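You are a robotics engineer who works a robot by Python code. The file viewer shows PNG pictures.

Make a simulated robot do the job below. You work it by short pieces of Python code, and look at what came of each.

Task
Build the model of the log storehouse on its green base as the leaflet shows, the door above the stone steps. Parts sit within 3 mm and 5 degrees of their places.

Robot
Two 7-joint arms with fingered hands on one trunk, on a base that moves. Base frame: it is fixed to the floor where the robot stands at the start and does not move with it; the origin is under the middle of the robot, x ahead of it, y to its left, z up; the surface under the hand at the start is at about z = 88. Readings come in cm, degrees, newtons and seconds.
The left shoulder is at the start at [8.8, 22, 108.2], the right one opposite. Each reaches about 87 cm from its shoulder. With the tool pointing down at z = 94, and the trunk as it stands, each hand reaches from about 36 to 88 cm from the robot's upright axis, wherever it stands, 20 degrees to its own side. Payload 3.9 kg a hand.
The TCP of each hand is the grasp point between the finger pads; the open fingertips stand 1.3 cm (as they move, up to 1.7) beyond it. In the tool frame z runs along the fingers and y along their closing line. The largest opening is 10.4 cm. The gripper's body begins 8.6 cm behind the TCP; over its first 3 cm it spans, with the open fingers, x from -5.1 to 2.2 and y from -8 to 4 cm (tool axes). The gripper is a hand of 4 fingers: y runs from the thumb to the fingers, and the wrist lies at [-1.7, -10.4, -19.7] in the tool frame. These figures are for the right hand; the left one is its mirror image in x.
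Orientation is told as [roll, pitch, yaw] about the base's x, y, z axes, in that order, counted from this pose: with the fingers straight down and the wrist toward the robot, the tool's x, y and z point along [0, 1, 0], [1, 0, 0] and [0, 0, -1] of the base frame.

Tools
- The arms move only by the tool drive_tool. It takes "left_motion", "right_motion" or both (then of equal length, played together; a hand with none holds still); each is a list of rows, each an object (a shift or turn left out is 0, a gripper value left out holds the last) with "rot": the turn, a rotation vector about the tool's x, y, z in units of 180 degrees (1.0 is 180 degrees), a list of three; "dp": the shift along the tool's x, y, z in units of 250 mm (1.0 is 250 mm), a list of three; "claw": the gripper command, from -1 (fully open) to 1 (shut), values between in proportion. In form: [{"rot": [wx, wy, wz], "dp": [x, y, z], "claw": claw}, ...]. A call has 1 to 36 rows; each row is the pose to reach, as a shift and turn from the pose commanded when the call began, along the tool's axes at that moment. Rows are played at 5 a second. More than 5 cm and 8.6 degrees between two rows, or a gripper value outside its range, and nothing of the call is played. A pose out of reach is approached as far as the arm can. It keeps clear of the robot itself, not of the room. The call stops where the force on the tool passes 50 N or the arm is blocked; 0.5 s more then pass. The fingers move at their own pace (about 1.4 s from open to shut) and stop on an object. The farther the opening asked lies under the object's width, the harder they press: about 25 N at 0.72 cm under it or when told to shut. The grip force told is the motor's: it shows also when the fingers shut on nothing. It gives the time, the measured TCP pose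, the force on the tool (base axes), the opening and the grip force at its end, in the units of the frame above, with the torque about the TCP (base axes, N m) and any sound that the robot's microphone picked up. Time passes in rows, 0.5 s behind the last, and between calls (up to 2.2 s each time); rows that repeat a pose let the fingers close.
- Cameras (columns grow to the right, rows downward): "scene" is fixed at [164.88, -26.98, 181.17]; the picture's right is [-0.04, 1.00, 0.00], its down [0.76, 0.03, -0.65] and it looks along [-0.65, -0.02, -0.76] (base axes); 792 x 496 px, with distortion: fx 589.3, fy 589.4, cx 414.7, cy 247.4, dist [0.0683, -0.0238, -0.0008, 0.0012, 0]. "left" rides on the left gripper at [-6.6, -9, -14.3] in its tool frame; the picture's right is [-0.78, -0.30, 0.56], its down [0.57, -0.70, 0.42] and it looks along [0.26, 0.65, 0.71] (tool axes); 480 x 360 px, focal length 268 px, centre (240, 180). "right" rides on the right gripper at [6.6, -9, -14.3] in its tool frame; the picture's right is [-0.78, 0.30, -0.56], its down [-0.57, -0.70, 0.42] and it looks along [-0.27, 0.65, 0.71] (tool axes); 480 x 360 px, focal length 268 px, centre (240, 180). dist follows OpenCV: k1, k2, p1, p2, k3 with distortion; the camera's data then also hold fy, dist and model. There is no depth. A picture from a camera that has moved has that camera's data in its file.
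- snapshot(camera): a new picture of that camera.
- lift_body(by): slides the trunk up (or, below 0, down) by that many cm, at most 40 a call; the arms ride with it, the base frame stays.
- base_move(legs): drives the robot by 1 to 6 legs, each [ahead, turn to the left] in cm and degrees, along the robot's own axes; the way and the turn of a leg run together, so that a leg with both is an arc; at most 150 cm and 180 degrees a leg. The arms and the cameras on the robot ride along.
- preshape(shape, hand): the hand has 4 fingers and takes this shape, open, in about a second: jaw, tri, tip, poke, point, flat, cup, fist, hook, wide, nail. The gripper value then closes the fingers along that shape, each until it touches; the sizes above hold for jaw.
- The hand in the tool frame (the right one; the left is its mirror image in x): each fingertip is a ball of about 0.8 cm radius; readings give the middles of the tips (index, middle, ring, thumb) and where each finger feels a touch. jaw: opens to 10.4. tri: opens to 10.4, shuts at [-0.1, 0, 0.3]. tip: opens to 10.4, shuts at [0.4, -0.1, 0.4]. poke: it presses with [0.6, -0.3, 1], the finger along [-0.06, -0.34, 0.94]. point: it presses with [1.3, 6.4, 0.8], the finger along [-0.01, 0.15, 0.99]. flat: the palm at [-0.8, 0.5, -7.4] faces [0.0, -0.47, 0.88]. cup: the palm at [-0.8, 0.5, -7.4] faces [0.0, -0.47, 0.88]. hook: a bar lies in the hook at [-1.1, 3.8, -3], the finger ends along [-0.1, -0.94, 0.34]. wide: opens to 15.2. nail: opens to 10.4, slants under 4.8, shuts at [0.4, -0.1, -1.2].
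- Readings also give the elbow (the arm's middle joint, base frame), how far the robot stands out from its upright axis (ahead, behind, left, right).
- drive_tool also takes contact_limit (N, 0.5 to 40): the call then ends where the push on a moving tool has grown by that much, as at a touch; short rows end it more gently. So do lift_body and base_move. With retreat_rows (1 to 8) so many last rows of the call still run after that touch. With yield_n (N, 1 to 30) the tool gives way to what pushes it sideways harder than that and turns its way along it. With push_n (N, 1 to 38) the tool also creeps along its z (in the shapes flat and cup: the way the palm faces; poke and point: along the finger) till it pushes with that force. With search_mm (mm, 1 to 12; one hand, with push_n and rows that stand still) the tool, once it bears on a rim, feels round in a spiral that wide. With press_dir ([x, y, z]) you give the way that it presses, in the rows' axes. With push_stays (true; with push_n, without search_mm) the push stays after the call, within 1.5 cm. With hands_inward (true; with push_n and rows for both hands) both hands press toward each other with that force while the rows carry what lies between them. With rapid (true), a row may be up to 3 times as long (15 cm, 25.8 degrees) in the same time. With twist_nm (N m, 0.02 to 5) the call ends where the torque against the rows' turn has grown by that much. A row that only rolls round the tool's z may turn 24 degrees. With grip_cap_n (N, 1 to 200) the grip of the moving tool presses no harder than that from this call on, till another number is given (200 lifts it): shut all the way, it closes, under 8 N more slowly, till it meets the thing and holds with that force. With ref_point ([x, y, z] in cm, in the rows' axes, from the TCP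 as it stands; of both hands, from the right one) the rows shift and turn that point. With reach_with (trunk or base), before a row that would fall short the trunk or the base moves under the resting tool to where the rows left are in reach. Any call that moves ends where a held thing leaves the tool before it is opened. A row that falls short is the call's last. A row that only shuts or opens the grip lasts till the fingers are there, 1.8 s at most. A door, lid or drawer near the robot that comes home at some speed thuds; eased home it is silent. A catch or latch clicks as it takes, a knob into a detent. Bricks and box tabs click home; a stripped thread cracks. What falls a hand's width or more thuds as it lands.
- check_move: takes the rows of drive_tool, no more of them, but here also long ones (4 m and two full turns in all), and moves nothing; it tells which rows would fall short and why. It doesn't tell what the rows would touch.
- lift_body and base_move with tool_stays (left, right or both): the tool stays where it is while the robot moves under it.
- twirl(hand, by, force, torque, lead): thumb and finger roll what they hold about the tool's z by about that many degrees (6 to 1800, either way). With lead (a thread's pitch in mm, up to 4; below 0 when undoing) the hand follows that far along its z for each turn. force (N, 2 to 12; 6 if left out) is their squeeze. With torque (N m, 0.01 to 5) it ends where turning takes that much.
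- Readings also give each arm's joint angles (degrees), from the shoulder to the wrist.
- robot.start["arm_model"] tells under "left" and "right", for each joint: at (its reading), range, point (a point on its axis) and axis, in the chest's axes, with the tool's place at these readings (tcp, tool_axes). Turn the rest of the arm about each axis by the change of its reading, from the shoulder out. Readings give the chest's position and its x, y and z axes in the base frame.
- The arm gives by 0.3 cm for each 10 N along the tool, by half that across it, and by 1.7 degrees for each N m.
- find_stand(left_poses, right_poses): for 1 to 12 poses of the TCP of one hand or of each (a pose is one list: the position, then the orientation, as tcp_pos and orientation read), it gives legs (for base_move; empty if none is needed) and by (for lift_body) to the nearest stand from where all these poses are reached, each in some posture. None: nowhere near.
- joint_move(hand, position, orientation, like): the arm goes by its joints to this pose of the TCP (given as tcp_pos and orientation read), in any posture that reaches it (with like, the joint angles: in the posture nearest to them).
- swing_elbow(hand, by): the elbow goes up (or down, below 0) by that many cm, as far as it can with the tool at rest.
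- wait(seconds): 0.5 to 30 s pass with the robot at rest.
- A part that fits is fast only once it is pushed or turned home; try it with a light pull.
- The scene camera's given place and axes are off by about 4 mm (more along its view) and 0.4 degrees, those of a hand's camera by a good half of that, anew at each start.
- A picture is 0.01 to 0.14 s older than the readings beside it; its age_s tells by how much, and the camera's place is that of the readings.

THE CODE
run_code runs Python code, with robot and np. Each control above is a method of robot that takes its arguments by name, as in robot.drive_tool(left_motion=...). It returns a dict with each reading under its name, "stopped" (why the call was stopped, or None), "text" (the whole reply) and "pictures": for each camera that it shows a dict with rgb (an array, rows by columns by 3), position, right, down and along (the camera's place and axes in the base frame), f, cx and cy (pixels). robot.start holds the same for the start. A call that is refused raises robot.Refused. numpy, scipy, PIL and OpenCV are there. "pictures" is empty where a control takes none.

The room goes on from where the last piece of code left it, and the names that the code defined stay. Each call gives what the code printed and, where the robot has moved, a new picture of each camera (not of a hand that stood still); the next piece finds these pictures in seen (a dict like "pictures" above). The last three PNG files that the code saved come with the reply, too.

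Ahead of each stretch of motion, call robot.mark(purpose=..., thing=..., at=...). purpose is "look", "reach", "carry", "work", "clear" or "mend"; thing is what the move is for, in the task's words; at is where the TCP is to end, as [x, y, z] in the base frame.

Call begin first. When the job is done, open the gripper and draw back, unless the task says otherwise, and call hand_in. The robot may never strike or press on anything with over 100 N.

Request:
begin()

```text
The code runs in /workdir/runs/start0.
time: 0.0
left_tcp_pos: [55.56, 24.39, 111.77]
left_orientation: [0.0, 0.0, -0.1]
left_wrist_force: [0.4, 0.1, -0.1]
left_torque: [0.01, -0.01, 0.01]
left_grip_width: 10.38
left_finger_force: 0.0
left_shape: jaw
left_fingertips: [[-1.14, 5.96, 0.4], [1.06, 6.01, 0.4], [3.52, 5.96, 0.04], [-0.07, -6.02, 0.08]]
left_joint angles: [61.0, 70.1, -19.2, 116.5, 73.2, -102.9, 48.8]
left_elbow: [26.3, 45.27, 108.82]
right_tcp_pos: [44.1, -22.29, 112.51]
right_orientation: [0.1, 0.0, 0.0]
right_wrist_force: [0.1, 0.0, 0.1]
right_torque: [0.01, 0.02, -0.03]
right_grip_width: 10.36
right_finger_force: 0.2
right_shape: jaw
right_fingertips: [[1.26, 5.87, 0.33], [-1.1, 6.01, 0.35], [-3.47, 5.94, -0.01], [0.06, -5.97, 0.13]]
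right_joint angles: [59.3, 87.8, -11.4, 114.8, -90.3, 100.1, -138.2]
right_elbow: [18.99, -48.77, 113.74]
trunk travel left (down, up): [-52.5, 41.5]
robot x, y, heading: [-0.3, 0.31, 0.2]
stands out: [63.2, 23.5, 53.2, 55.9]
chest position: [-0.09, -0.04, 107.17]
chest axes: [[1.0, 0.0, -0.0002], [0.0, 1.0, 0.0], [0.0002, 0.0, 1.0]]
at 0 s; pictures: scene, right, left
```

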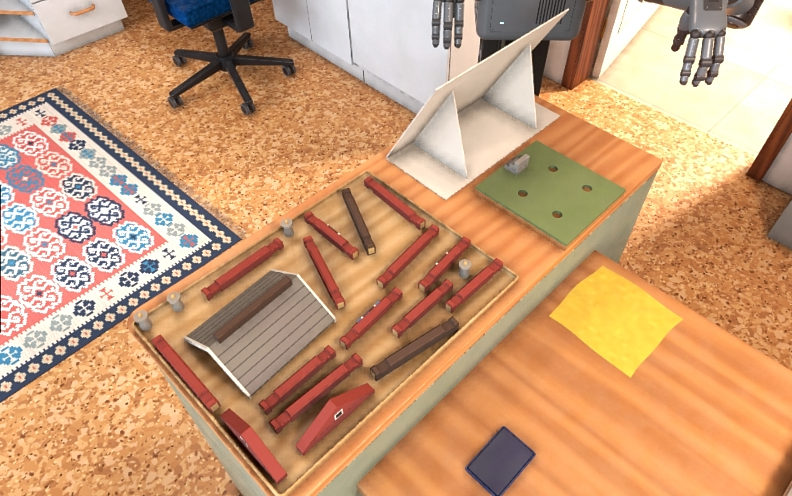

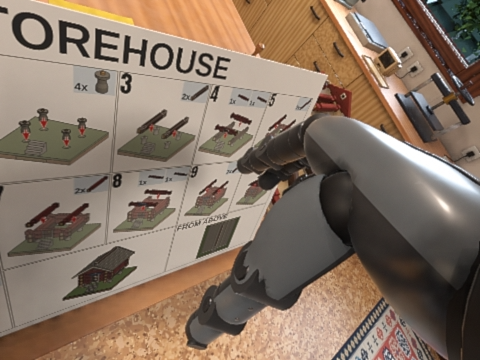

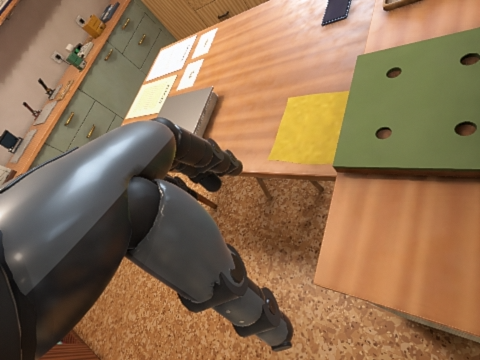

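```python
import numpy as np, cv2, json
from PIL import Image
S=robot.start
print(S.keys())
for k,v in S['pictures'].items():
    print(k,{a:(b if a!='rgb' else b.shape) for a,b in v.items()})
print(S['arm_model'])
def save(img,name,sc=1,box=None):
    im=Image.fromarray(np.asarray(img).astype(np.uint8))
    if box: im=im.crop(box)
    if sc!=1: im=im.resize((int(im.width*sc),int(im.height*sc)),Image.LANCZOS)
    im.save(name)
save(S['pictures']['scene']['rgb'],'a.png',3,(110,150,540,496))
save(S['pictures']['right']['rgb'],'b.png',4,(0,0,340,340))
save(S['pictures']['scene']['rgb'],'c.png',4,(370,0,700,270))
```

```text
dict_keys(['stopped', 'text', 'time', 'left_tcp_pos', 'left_orientation', 'left_wrist_force', 'left_torque', 'left_grip_width', 'left_finger_force', 'left_shape', 'left_fingertips', 'left_joint angles', 'left_elbow', 'right_tcp_pos', 'right_orientation', 'right_wrist_force', 'right_torque', 'right_grip_width', 'right_finger_force', 'right_shape', 'right_fingertips', 'right_joint angles', 'right_elbow', 'trunk travel left (down, up)', 'robot x, y, heading', 'stands out', 'chest position', 'chest axes', 'pictures', 'arm_model'])
scene {'position': array([164.88, -26.98, 181.17]), 'right': array([-0.0351,  0.9994,  0.    ]), 'down': array([ 0.7597,  0.0267, -0.6497]), 'along': array([-0.6493, -0.0228, -0.7602]), 'f': 589.3, 'cx': 414.7, 'cy': 247.4, 'fy': 589.4, 'dist': array([ 0.0683, -0.0238, -0.0008,  0.0012,  0.    ]), 'model': 'radial', 'age_s': 0.066, 'rgb': (496, 792, 3)}
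right {'position': array([ 35.11, -15.59, 126.79]), 'right': array([ 0.2971, -0.7755,  0.557 ]), 'down': array([-0.7019, -0.5729, -0.4232]), 'along': array([ 0.6474, -0.2652, -0.7145]), 'f': 267.9, 'cx': 240.0, 'cy': 180.0, 'age_s': 0.04, 'rgb': (360, 480, 3)}
left {'position': array([ 46.44,  17.72, 126.09]), 'right': array([-0.2961, -0.7764, -0.5564]), 'down': array([-0.7018,  0.572 , -0.4247]), 'along': array([ 0.648 ,  0.2648, -0.7142]), 'f': 267.9, 'cx': 240.0, 'cy': 180.0, 'age_s': 0.037, 'rgb': (360, 480, 3)}
{'left': {'at': [61.04, 70.06, -19.16, 116.52, 73.16, -102.93, 48.78], 'range': [[-66.0, 170.0], [-23.0, 147.0], [-147.0, 147.0], [2.0, 144.0], [-164.0, 164.0], [-115.0, 115.0], [-172.0, 172.0]], 'point': [[6.98, 15.35, 0.01], [8.78, 21.99, 1.02], [13.36, 29.35, 0.64], [26.1, 45.34, 1.58], [32.54, 39.07, 8.44], [45.01, 26.14, 24.33], [48.32, 26.14, 19.93]], 'axis': [[0.0, -0.9553, -0.2955], [0.4841, -0.2586, 0.8359], [-0.5282, -0.848, 0.0436], [0.5001, -0.3521, -0.7912], [-0.3783, 0.733, -0.5653], [-0.6007, -0.659, -0.4526], [-0.6018, 0.0001, 0.7987]], 'slides': [False, False, False, False, False, False, False], 'tcp': [55.45, 24.46, 4.67], 'tool_axes': [[0.0, 1.0, -0.0001], [1.0, 0.0, 0.0], [0.0, -0.0001, -1.0]]}, 'right': {'at': [59.31, 87.84, -11.37, 114.79, -90.27, 100.13, -138.19], 'range': [[-66.0, 170.0], [-23.0, 147.0], [-147.0, 147.0], [2.0, 144.0], [-164.0, 164.0], [-115.0, 115.0], [-172.0, 172.0]], 'point': [[6.98, -15.35, 0.01], [8.75, -22.01, 0.97], [11.22, -30.26, 1.99], [18.96, -48.67, 6.43], [25.78, -43.73, 13.97], [33.63, -23.93, 24.99], [36.94, -23.93, 20.6]], 'axis': [[0.0, -0.9553, 0.2955], [-0.5102, -0.2541, -0.8216], [0.2849, -0.9513, 0.1173], [-0.6949, -0.1207, 0.7089], [0.4799, 0.6563, 0.5822], [-0.5322, 0.7453, -0.4015], [0.6021, -0.0001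, -0.7984]], 'slides': [False, False, False, False, False, False, False], 'tcp': [44.08, -22.26, 5.34], 'tool_axes': [[0.0001, 1.0, 0.0], [1.0, -0.0001, 0.0004], [0.0004, 0.0, -1.0]]}}
at 0 s; pictures: a.png, b.png, c.png
```

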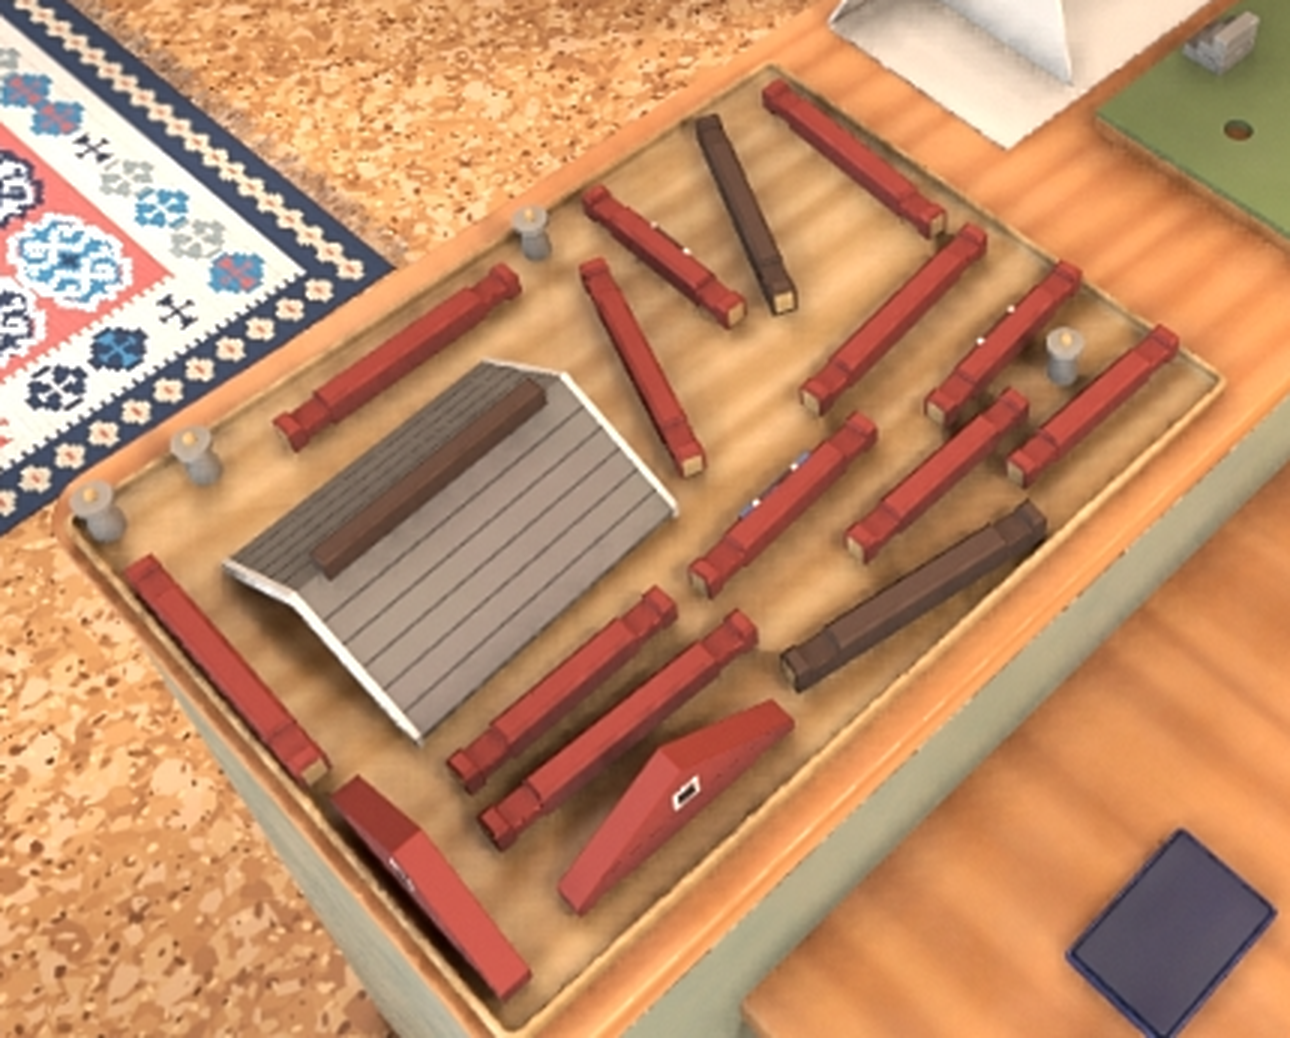

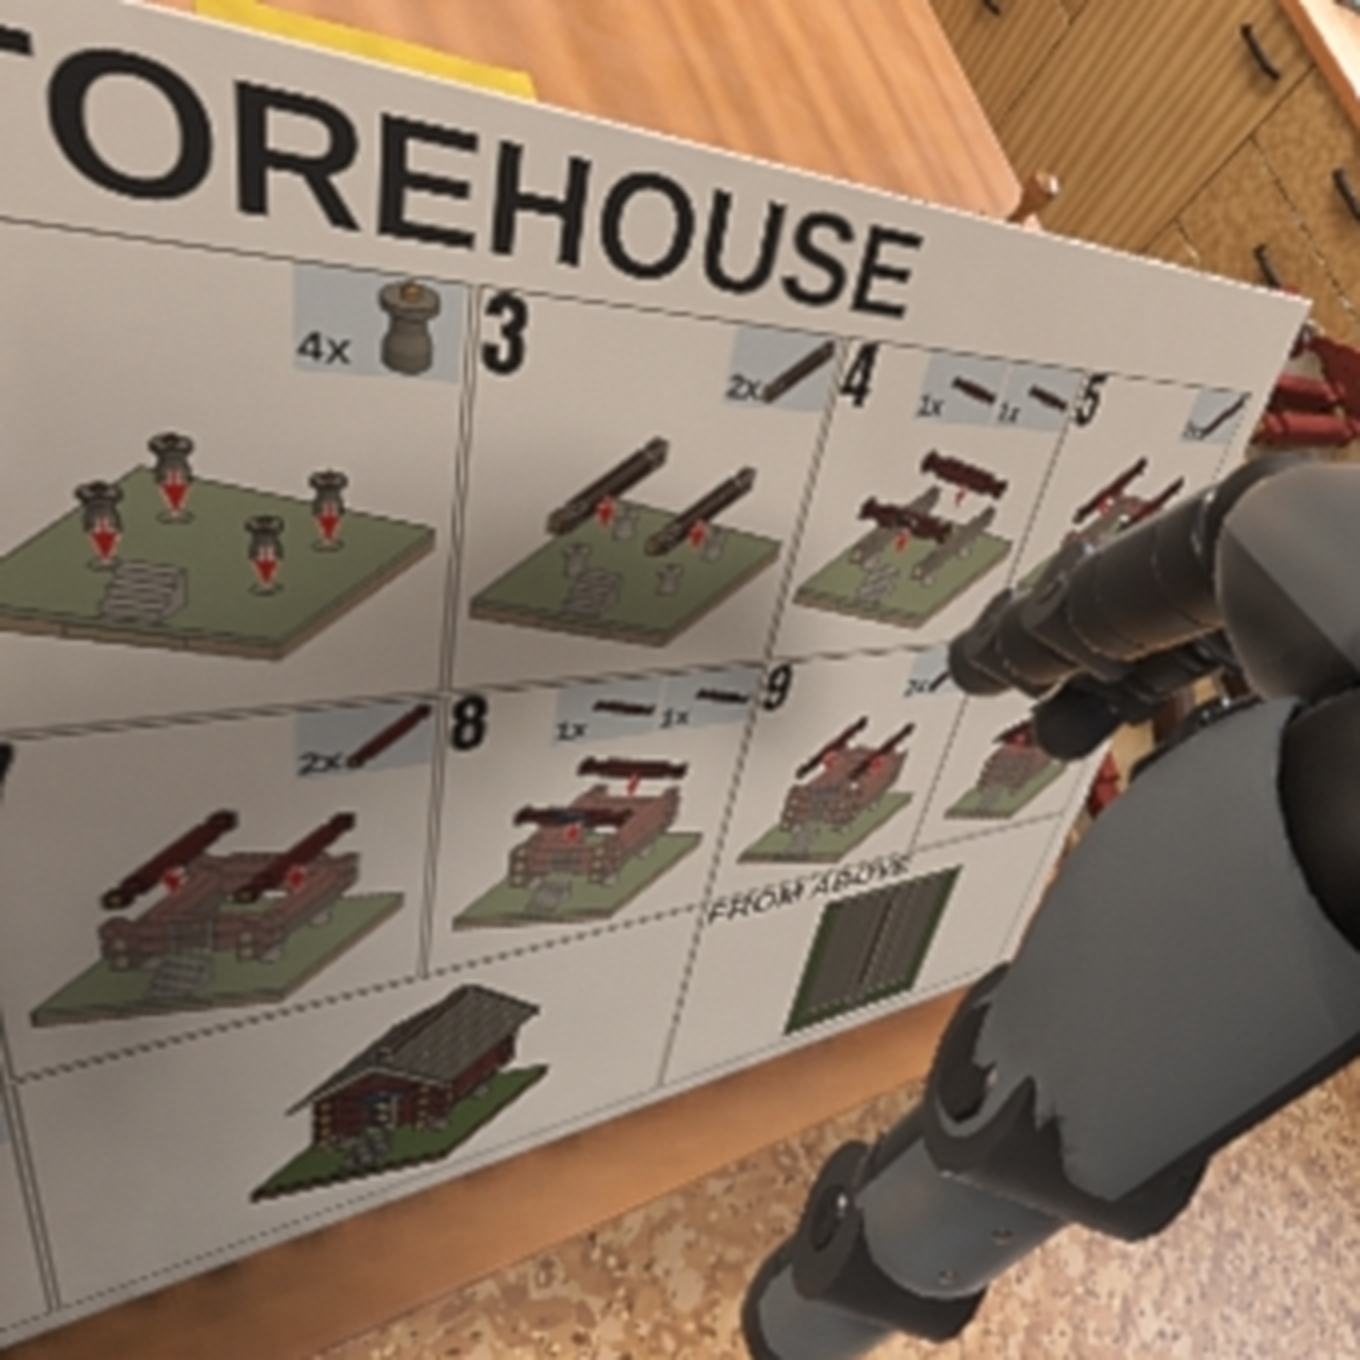

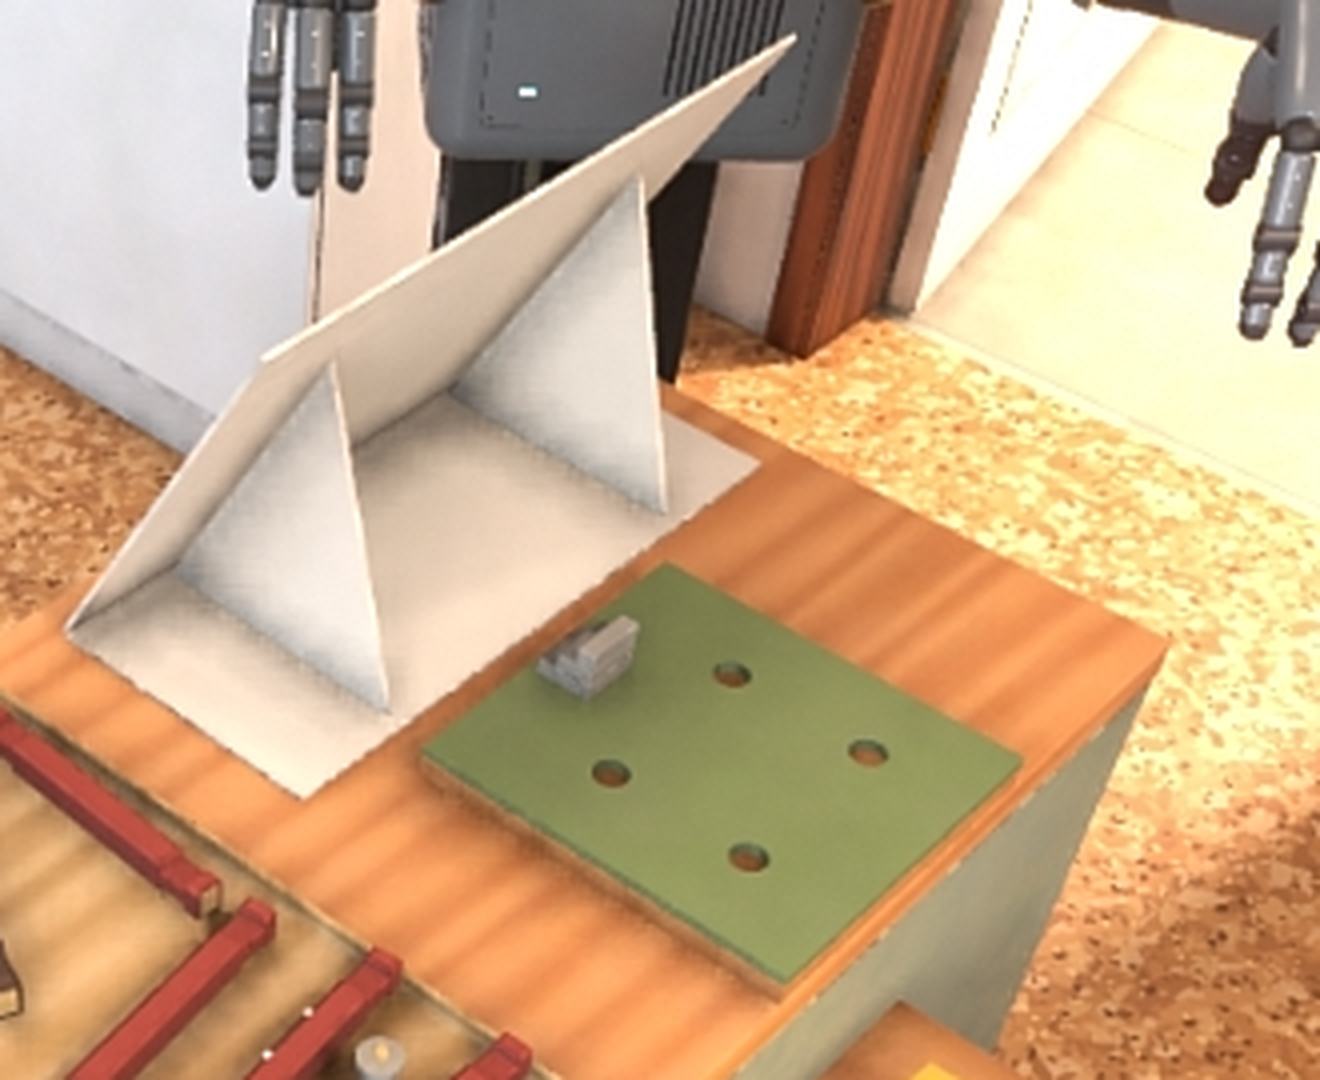

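```python
from scipy.spatial.transform import Rotation as Rot
from PIL import ImageDraw
def camR(c): return np.array([c['right'],c['down'],c['along']],float)
def K_(c): return np.array([[c['f'],0,c['cx']],[0,c.get('fy',c['f']),c['cy']],[0,0,1.]])
def proj(c,P):
    P=np.asarray(P,float); sh=P.shape[:-1]
    X=(P.reshape(-1,3)-np.asarray(c['position']))@camR(c).T
    x=X[:,0]/X[:,2]; y=X[:,1]/X[:,2]
    if 'dist' in c:
        k1,k2,p1,p2,k3=c['dist']; r2=x*x+y*y; rad=1+k1*r2+k2*r2**2+k3*r2**3
        x,y=x*rad+2*p1*x*y+p2*(r2+2*x*x), y*rad+p1*(r2+2*y*y)+2*p2*x*y
    uv=np.stack([x*c['f']+c['cx'],y*c.get('fy',c['f'])+c['cy']],-1)
    uv[X[:,2]<=0]=-1e4
    return uv.reshape(sh+(2,))
def ray(c,uv):
    uv=np.asarray(uv,float).reshape(-1,1,2)
    n=cv2.undistortPoints(uv,K_(c),np.asarray(c.get('dist',np.zeros(5)),float)).reshape(-1,2)
    d=np.c_[n,np.ones(len(n))]@camR(c)
    return d/np.linalg.norm(d,axis=1,keepdims=True)
def hit(c,uv,z):
    d=ray(c,uv); p=np.asarray(c['position'])
    t=(z-p[2])/d[:,2]
    r=p+d*t[:,None]
    return r[0] if len(r)==1 else r
def ortho(c,z,xr,yr,res=0.1,grid=10,name=None):
    xs=np.arange(xr[1],xr[0],-res); ys=np.arange(yr[1],yr[0],-res)
    X,Y=np.meshgrid(xs,ys,indexing='ij')
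    uv=proj(c,np.stack([X,Y,np.full_like(X,z)],-1)).astype(np.float32)
    o=cv2.remap(np.asarray(c['rgb']),uv[...,0],uv[...,1],cv2.INTER_CUBIC)
    im=Image.fromarray(o); d=ImageDraw.Draw(im)
    if grid:
        for x in np.arange(np.ceil(xr[0]/grid)*grid,xr[1],grid):
            r=(xr[1]-x)/res; d.line([(0,r),(im.width,r)],fill=(0,255,255),width=1); d.text((2,r+1),'x%g'%x,fill=(0,0,255))
        for y in np.arange(np.ceil(yr[0]/grid)*grid,yr[1],grid):
            r=(yr[1]-y)/res; d.line([(r,0),(r,im.height)],fill=(0,255,255),width=1); d.text((r+2,2),'y%g'%y,fill=(0,0,255))
    if name: im.save(name)
    return im
sc0=S['pictures']['scene']
ortho(sc0,88,(20,160),(-100,60),0.125,10,'a.png')
ortho(sc0,0,(-200,160),(-250,200),0.35,20,'b.png')
```

```text
at 0 s; pictures: a.png, b.png
```

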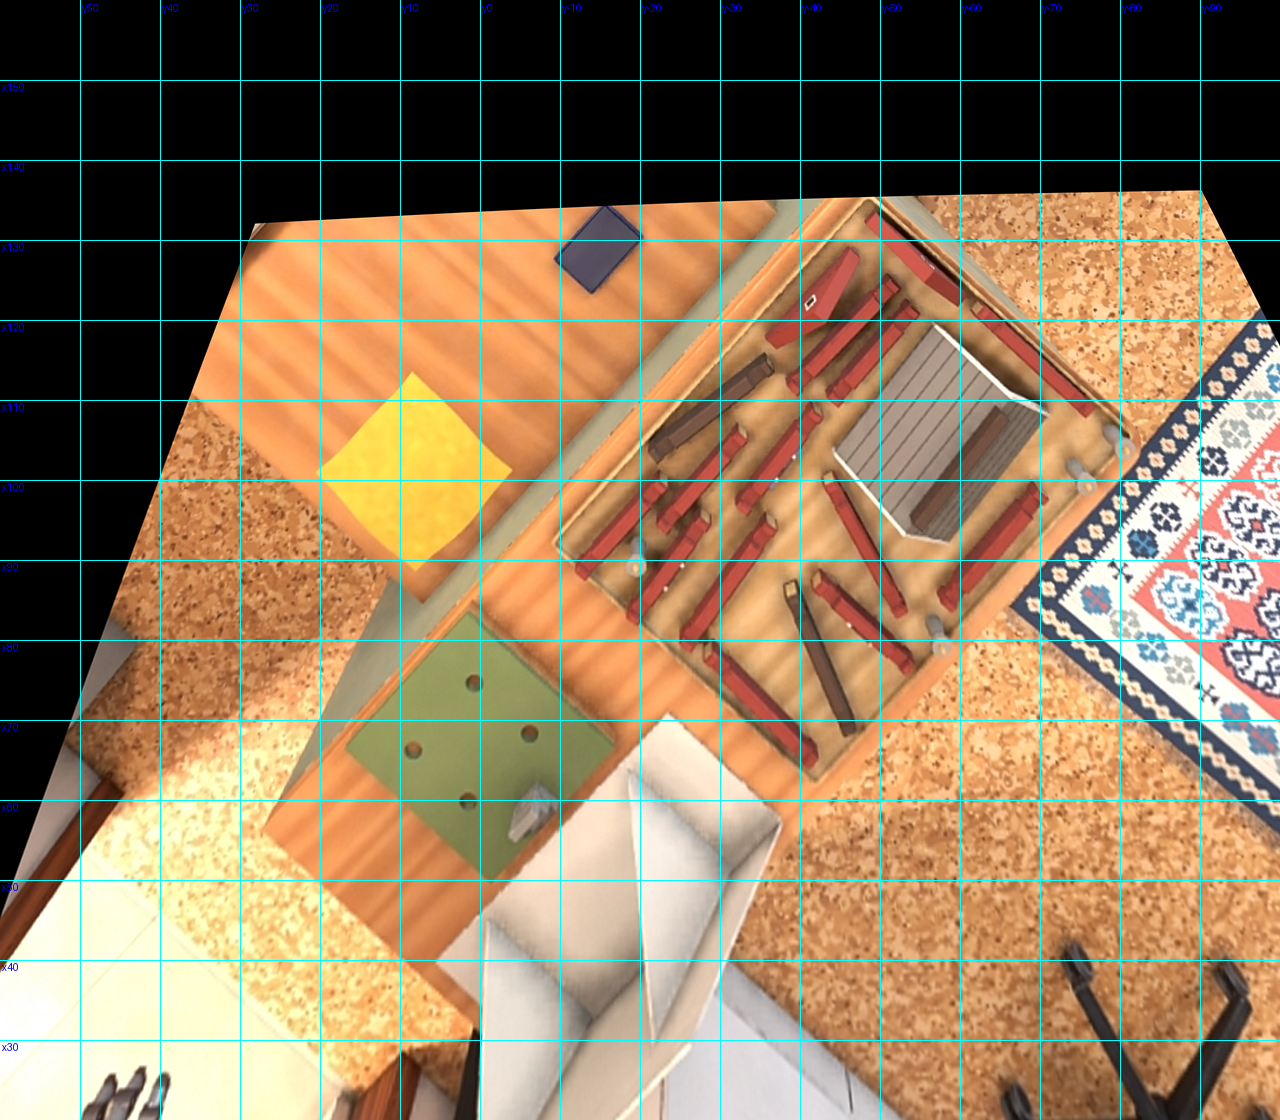

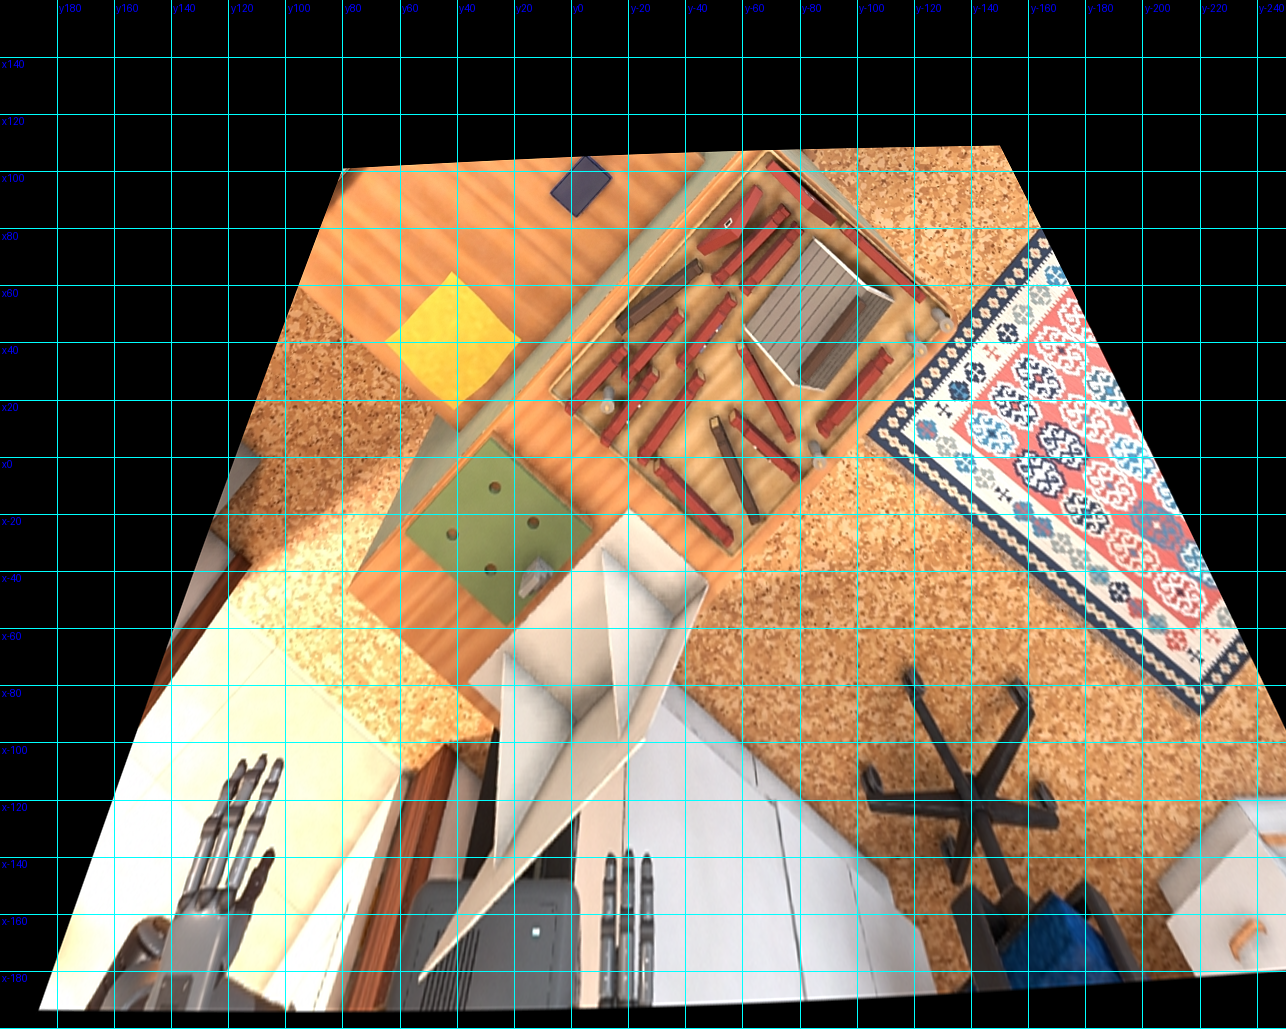

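```python
def tri(obs):
    A=np.zeros((3,3)); b=np.zeros(3); rs=[]
    for c,uv in obs:
        d=ray(c,uv)[0]; p=np.asarray(c['position']); M=np.eye(3)-np.outer(d,d); A+=M; b+=M@p; rs.append((M,p))
    X=np.linalg.solve(A,b)
    return X.round(2),[round(float(np.linalg.norm(M@(X-p))),2) for M,p in rs]
r0=S['pictures']['right']; l0=S['pictures']['left']
print('leaf top right',tri([(sc0,(370+264/4-.5,358/4-.5)),(r0,(1312/4-.5,300/4-.5))]))
def crop(c,box,sc,name=None,step=None):
    img=c['rgb'] if isinstance(c,dict) else c
    x0,y0,x1,y1=box
    im=Image.fromarray(np.asarray(img)).crop(box).resize((int((x1-x0)*sc),int((y1-y0)*sc)),Image.BICUBIC)
    if step:
        d=ImageDraw.Draw(im)
        for x in range(int(np.ceil(x0/step))*step,x1,step):
            X=(x+.5-x0)*sc; d.line([(X,0),(X,8)],fill=(0,255,255)); d.text((X+2,8),str(x),fill=(0,255,255))
        for y in range(int(np.ceil(y0/step))*step,y1,step):
            Y=(y+.5-y0)*sc; d.line([(0,Y),(8,Y)],fill=(0,255,255)); d.text((9,Y-5),str(y),fill=(0,255,255))
    if name: im.save(name)
    return im
crop(l0,(300,0,480,360),4,'a.png',20)
crop(sc0,(465,130,675,260),7,'b.png',10)
```

```text
leaf top right (array([ 68.72, -25.84, 114.86]), [0.6, 0.6])
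at 0 s; pictures: a.png, b.png
```

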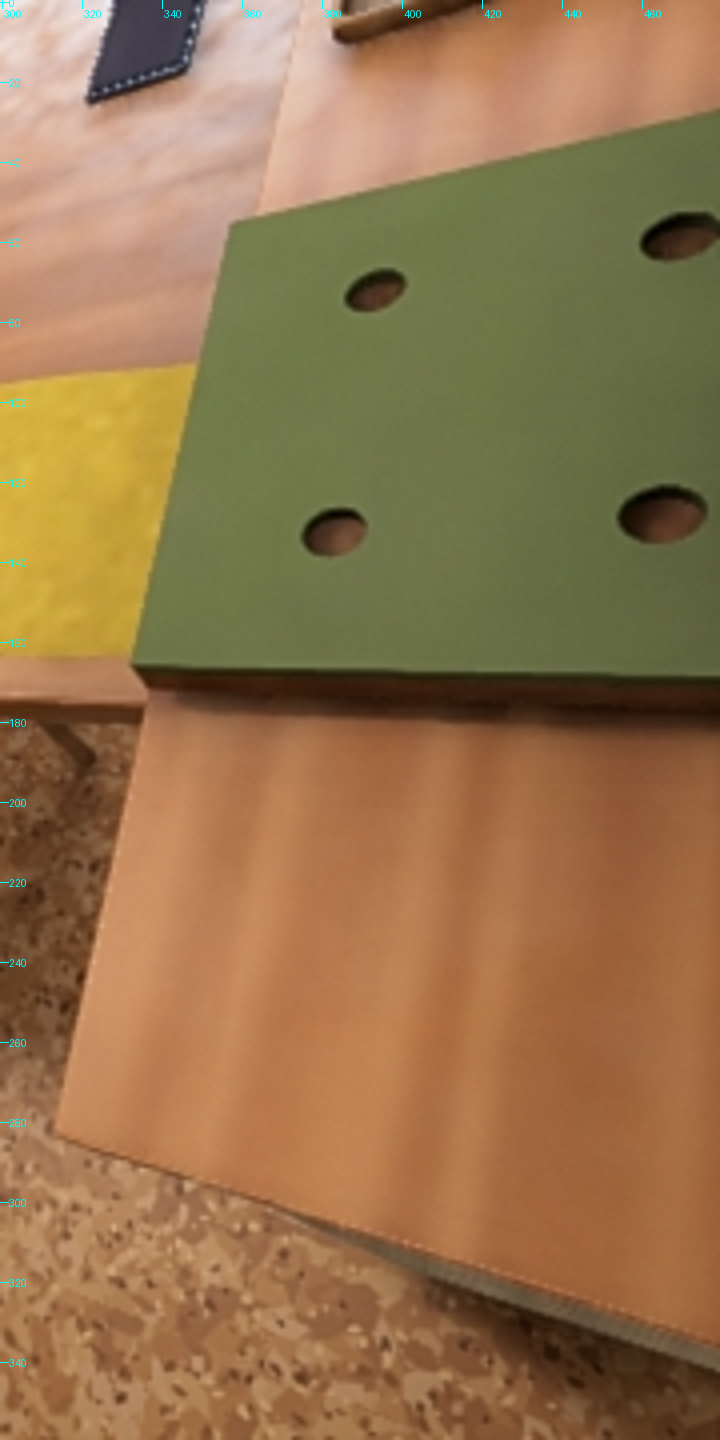

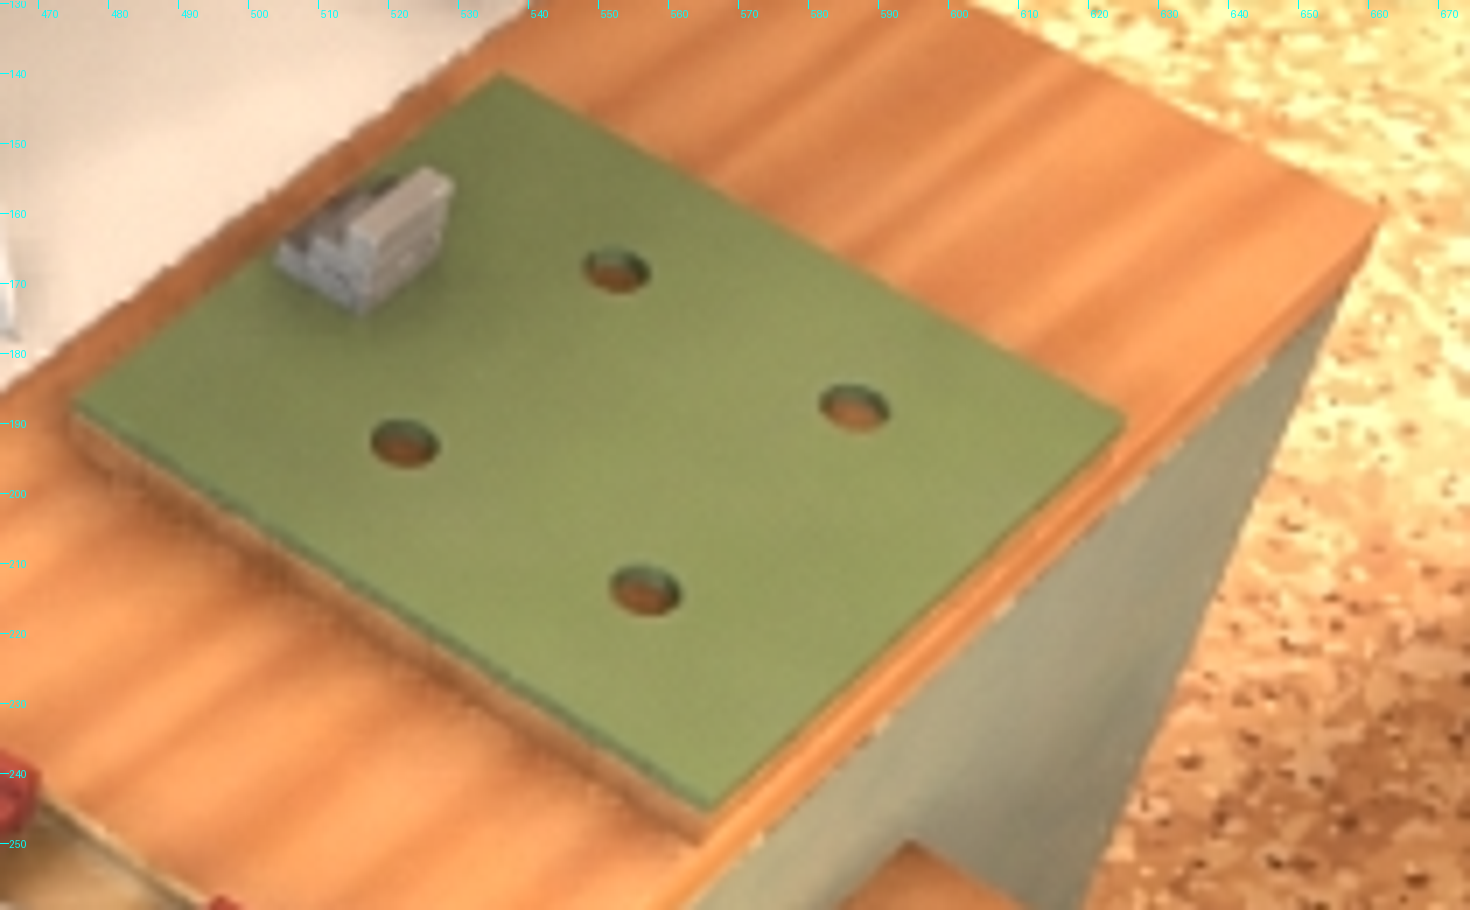

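```python
def cp(box,sc,X,Y): return (box[0]+X/sc-.5, box[1]+Y/sc-.5)
bl=(300,0); bs=(465,130)
pairs={'h_back_far':((376,290),(645,591)),'h_back_near':((335,532),(854,408)),'h_front_far':((681,237),(405,444)),'h_front_near':((663,515),(616,271)),
'c_back_far':((231,225),(709,806)),'c_back_near':((132,665),(1128,420)),'counter':((55,1135),(1385,212))}
for k,(a,b) in pairs.items():
    print(k,tri([(l0,cp(bl,4,*a)),(sc0,cp(bs,7,*b))]))
print('leaf top left',hit(sc0,(370+795/4-.5,37/4-.5),114.9), 'top right',hit(sc0,(370+264/4-.5,358/4-.5),114.9))
print('leaf foot',hit(sc0,[(370+66/4,632/4),(370+302/4,798/4),(370+762/4,463/4)],88))
print('tray corners',hit(sc0,[(110+772/3,150+66/3),(110+1225/3,150+378/3),(110+510/3,150+1035/3),(110+68/3,150+512/3)],89))
# fingertips in the scene
def Rtool(o):
    return Rot.from_euler('xyz',o,degrees=True).as_matrix()@np.array([[0,1,0],[1,0,0],[0,0,-1.]]).T
def tips(r,h): return np.array(r[h+'_tcp_pos'])+np.array(r[h+'_fingertips'])@Rtool(r[h+'_orientation']).T
print(proj(sc0,tips(S,'left')),proj(sc0,tips(S,'right')))
crop(sc0,(420,0,740,100),4,'a.png',10)
print(S['text'])
```

```text
h_back_far (array([77.53,  0.38, 90.72]), [0.51, 0.51])
h_back_near (array([69.41,  7.77, 90.81]), [0.49, 0.49])
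h_front_far (array([71.52, -6.27, 90.67]), [0.58, 0.58])
h_front_near (array([63.41,  1.15, 90.79]), [0.59, 0.59])
c_back_far (array([85.8 ,  1.29, 90.46]), [0.52, 0.52])
c_back_near (array([69.58, 16.02, 90.81]), [0.38, 0.38])
counter (array([57.09, 27.26, 88.74]), [0.35, 0.35])
leaf top left [ 37.80943188   2.47070127 114.9       ] top right [ 68.44350513 -26.40778086 114.9       ]
leaf foot [[ 57.52291992 -37.48293834  88.        ]
 [ 71.00398564 -23.39666564  88.        ]
 [ 39.98449595   5.73862662  88.        ]]
tray corners [[ 63.68978537 -41.46668608  89.        ]
 [ 92.85117728  -9.0790115   89.        ]
 [135.68862957 -48.23958392  89.        ]
 [105.69331793 -80.93127672  89.        ]]
[[686.27980439  86.71280904]
 [697.84180718  86.93947098]
 [711.39826959  85.29527643]
 [677.66278271  51.98292085]] [[461.51226139  49.17792106]
 [450.44153632  49.47050077]
 [439.3937251   47.57783003]
 [455.52974664  19.36138572]]
time: 0.0
left_tcp_pos: [55.56, 24.39, 111.77]
left_orientation: [0.0, 0.0, -0.1]
left_wrist_force: [0.4, 0.1, -0.1]
left_torque: [0.01, -0.01, 0.01]
left_grip_width: 10.38
left_finger_force: 0.0
left_shape: jaw
left_fingertips: [[-1.14, 5.96, 0.4], [1.06, 6.01, 0.4], [3.52, 5.96, 0.04], [-0.07, -6.02, 0.08]]
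left_joint angles: [61.0, 70.1, -19.2, 116.5, 73.2, -102.9, 48.8]
left_elbow: [26.3, 45.27, 108.82]
right_tcp_pos: [44.1, -22.29, 112.51]
right_orientation: [0.1, 0.0, 0.0]
right_wrist_force: [0.1, 0.0, 0.1]
right_torque: [0.01, 0.02, -0.03]
right_grip_width: 10.36
right_finger_force: 0.2
right_shape: jaw
right_fingertips: [[1.26, 5.87, 0.33], [-1.1, 6.01, 0.35], [-3.47, 5.94, -0.01], [0.06, -5.97, 0.13]]
right_joint angles: [59.3, 87.8, -11.4, 114.8, -90.3, 100.1, -138.2]
right_elbow: [18.99, -48.77, 113.74]
trunk travel left (down, up): [-52.5, 41.5]
robot x, y, heading: [-0.3, 0.31, 0.2]
stands out: [63.2, 23.5, 53.2, 55.9]
chest position: [-0.09, -0.04, 107.17]
chest axes: [[1.0, 0.0, -0.0002], [0.0, 1.0, 0.0], [0.0002, 0.0, 1.0]]
at 0 s; pictures: a.png
```

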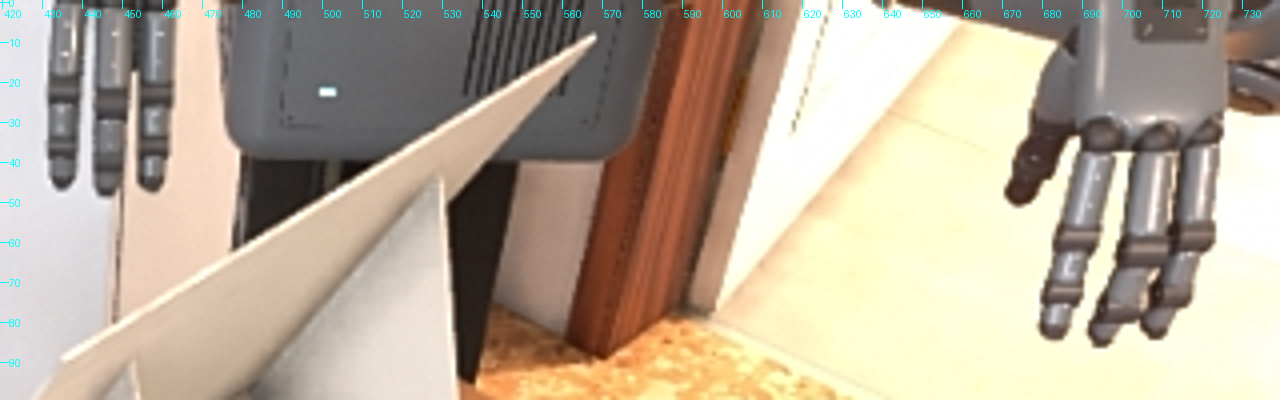

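```python
from scipy.optimize import least_squares
def adj(c,p):
    c2=dict(c); R=camR(c); R2=Rot.from_rotvec(np.radians(p[3:6])).as_matrix()@R
    c2['right'],c2['down'],c2['along']=R2; c2['position']=np.asarray(c['position'])+np.asarray(p[:3])@R
    return c2
tipobs=[(tips(S,'right')[i],uv) for i,uv in enumerate([(457.5,43.7),(446.2,44.7),(435,43.2)])]+[(tips(S,'left')[i],uv) for i,uv in enumerate([(683,80.5),(694.5,82.2),(708.5,80),(674.3,47)])]
pts=[[('l',cp(bl,4,*a)),('s',cp(bs,7,*b))] for a,b in pairs.values()]+[[('s',(370+264/4-.5,358/4-.5)),('r',(1312/4-.5,300/4-.5))]]
cams0={'s':sc0,'l':l0,'r':r0}
X0=np.array([tri([(cams0[k],uv) for k,uv in o])[0] for o in pts])
def res(p):
    cs={'s':adj(sc0,p[:6]),'l':adj(l0,p[6:12]),'r':adj(r0,p[12:18])}
    X=p[18:].reshape(-1,3); r=[p[:3]/.4,p[3:6]/.4,p[6:9]/.2,p[9:12]/.25,p[12:15]/.2,p[15:18]/.25]
    for P,uv in tipobs: r.append((proj(cs['s'],P)-uv)/.8)
    for x,o in zip(X,pts):
        for k,uv in o: r.append((proj(cs[k],x)-uv)/.5)
    r.append((X[:6,2]-X[:6,2].mean())/.03)
    return np.concatenate(r)
o=least_squares(res,np.r_[np.zeros(18),X0.ravel()])
print(o.x[:18].round(2).reshape(3,6),o.cost); X=o.x[18:].reshape(-1,3); print(X.round(2))
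scP=o.x[:6].copy(); sc=adj(sc0,scP)
d=(X[0]-X[1])+(X[2]-X[3]); TH=np.degrees(np.arctan2(d[1],d[0])); print(TH)
Ruv=Rot.from_euler('z',TH,degrees=True).as_matrix()
def UV(P): return np.asarray(P,float)@Ruv
def XY(Q): return np.asarray(Q,float)@Ruv.T
print(UV(X).round(2))
zt=X[7,2]
print('leaf top',UV(hit(sc,[(370+795/4-.5,37/4-.5),(370+264/4-.5,358/4-.5)],zt)).round(1))
print('leaf foot',UV(hit(sc,[(370+66/4,632/4),(370+302/4,798/4),(370+762/4,463/4)],88)).round(1))
print('tray corners',UV(hit(sc,[(110+772/3,150+66/3),(110+1225/3,150+378/3),(110+510/3,150+1035/3),(110+68/3,150+512/3)],89)).round(1))
def orthoUV(c,z,ur,vr,res=0.1,grid=10,name=None):
    us=np.arange(ur[0],ur[1],res); vs=np.arange(vr[1],vr[0],-res)
    V,U=np.meshgrid(vs,us,indexing='ij')
    uv=proj(c,XY(np.stack([U,V,np.full_like(U,z)],-1))).astype(np.float32)
    o=cv2.remap(np.asarray(c['rgb']),uv[...,0],uv[...,1],cv2.INTER_CUBIC)
    im=Image.fromarray(o); d=ImageDraw.Draw(im)
    if grid:
        for u in np.arange(np.ceil(ur[0]/grid)*grid,ur[1],grid):
            r=(u-ur[0])/res; d.line([(r,0),(r,im.height)],fill=(0,255,255),width=1); d.text((r+2,2),'u%g'%u,fill=(0,0,255))
        for v in np.arange(np.ceil(vr[0]/grid)*grid,vr[1],grid):
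            r=(vr[1]-v)/res; d.line([(0,r),(im.width,r)],fill=(0,255,255),width=1); d.text((2,r+1),'v%g'%v,fill=(0,0,255))
    if name: im.save(name)
    return im
orthoUV(sc,88,(15,140),(0,70),0.08,10,'a.png')
orthoUV(sc,0,(-120,200),(-220,60),0.25,20,'b.png')
```

```text
[[ 0.3   0.08  0.34  0.34 -0.21 -0.17]
 [-0.01 -0.   -0.02 -0.14  0.02 -0.08]
 [ 0.07  0.05 -0.    0.05 -0.07 -0.04]] 5.500643548289626
[[ 78.15   0.57  90.22]
 [ 70.03   8.03  90.22]
 [ 72.01  -6.04  90.22]
 [ 63.91   1.42  90.22]
 [ 86.44   1.49  90.21]
 [ 70.24  16.33  90.21]
 [ 57.58  27.88  87.7 ]
 [ 69.4  -25.59 114.53]]
-42.577862285308356
[[ 57.16  53.29  90.22]
 [ 46.13  53.29  90.22]
 [ 57.11  44.28  90.22]
 [ 46.1   44.28  90.22]
 [ 62.64  59.58  90.21]
 [ 40.67  59.54  90.21]
 [ 23.54  59.49  87.7 ]
 [ 68.42  28.11 114.53]]
leaf top [[ 26.9  29.  114.5]
 [ 68.4  28.1 114.5]]
leaf foot [[68.1 13.  88. ]
 [68.5 32.2 88. ]
 [26.5 33.  88. ]]
tray corners [[ 75.2  14.2  89. ]
 [ 74.9  57.2  89. ]
 [132.4  57.   89. ]
 [132.3  13.1  89. ]]
at 0 s; pictures: a.png, b.png
```

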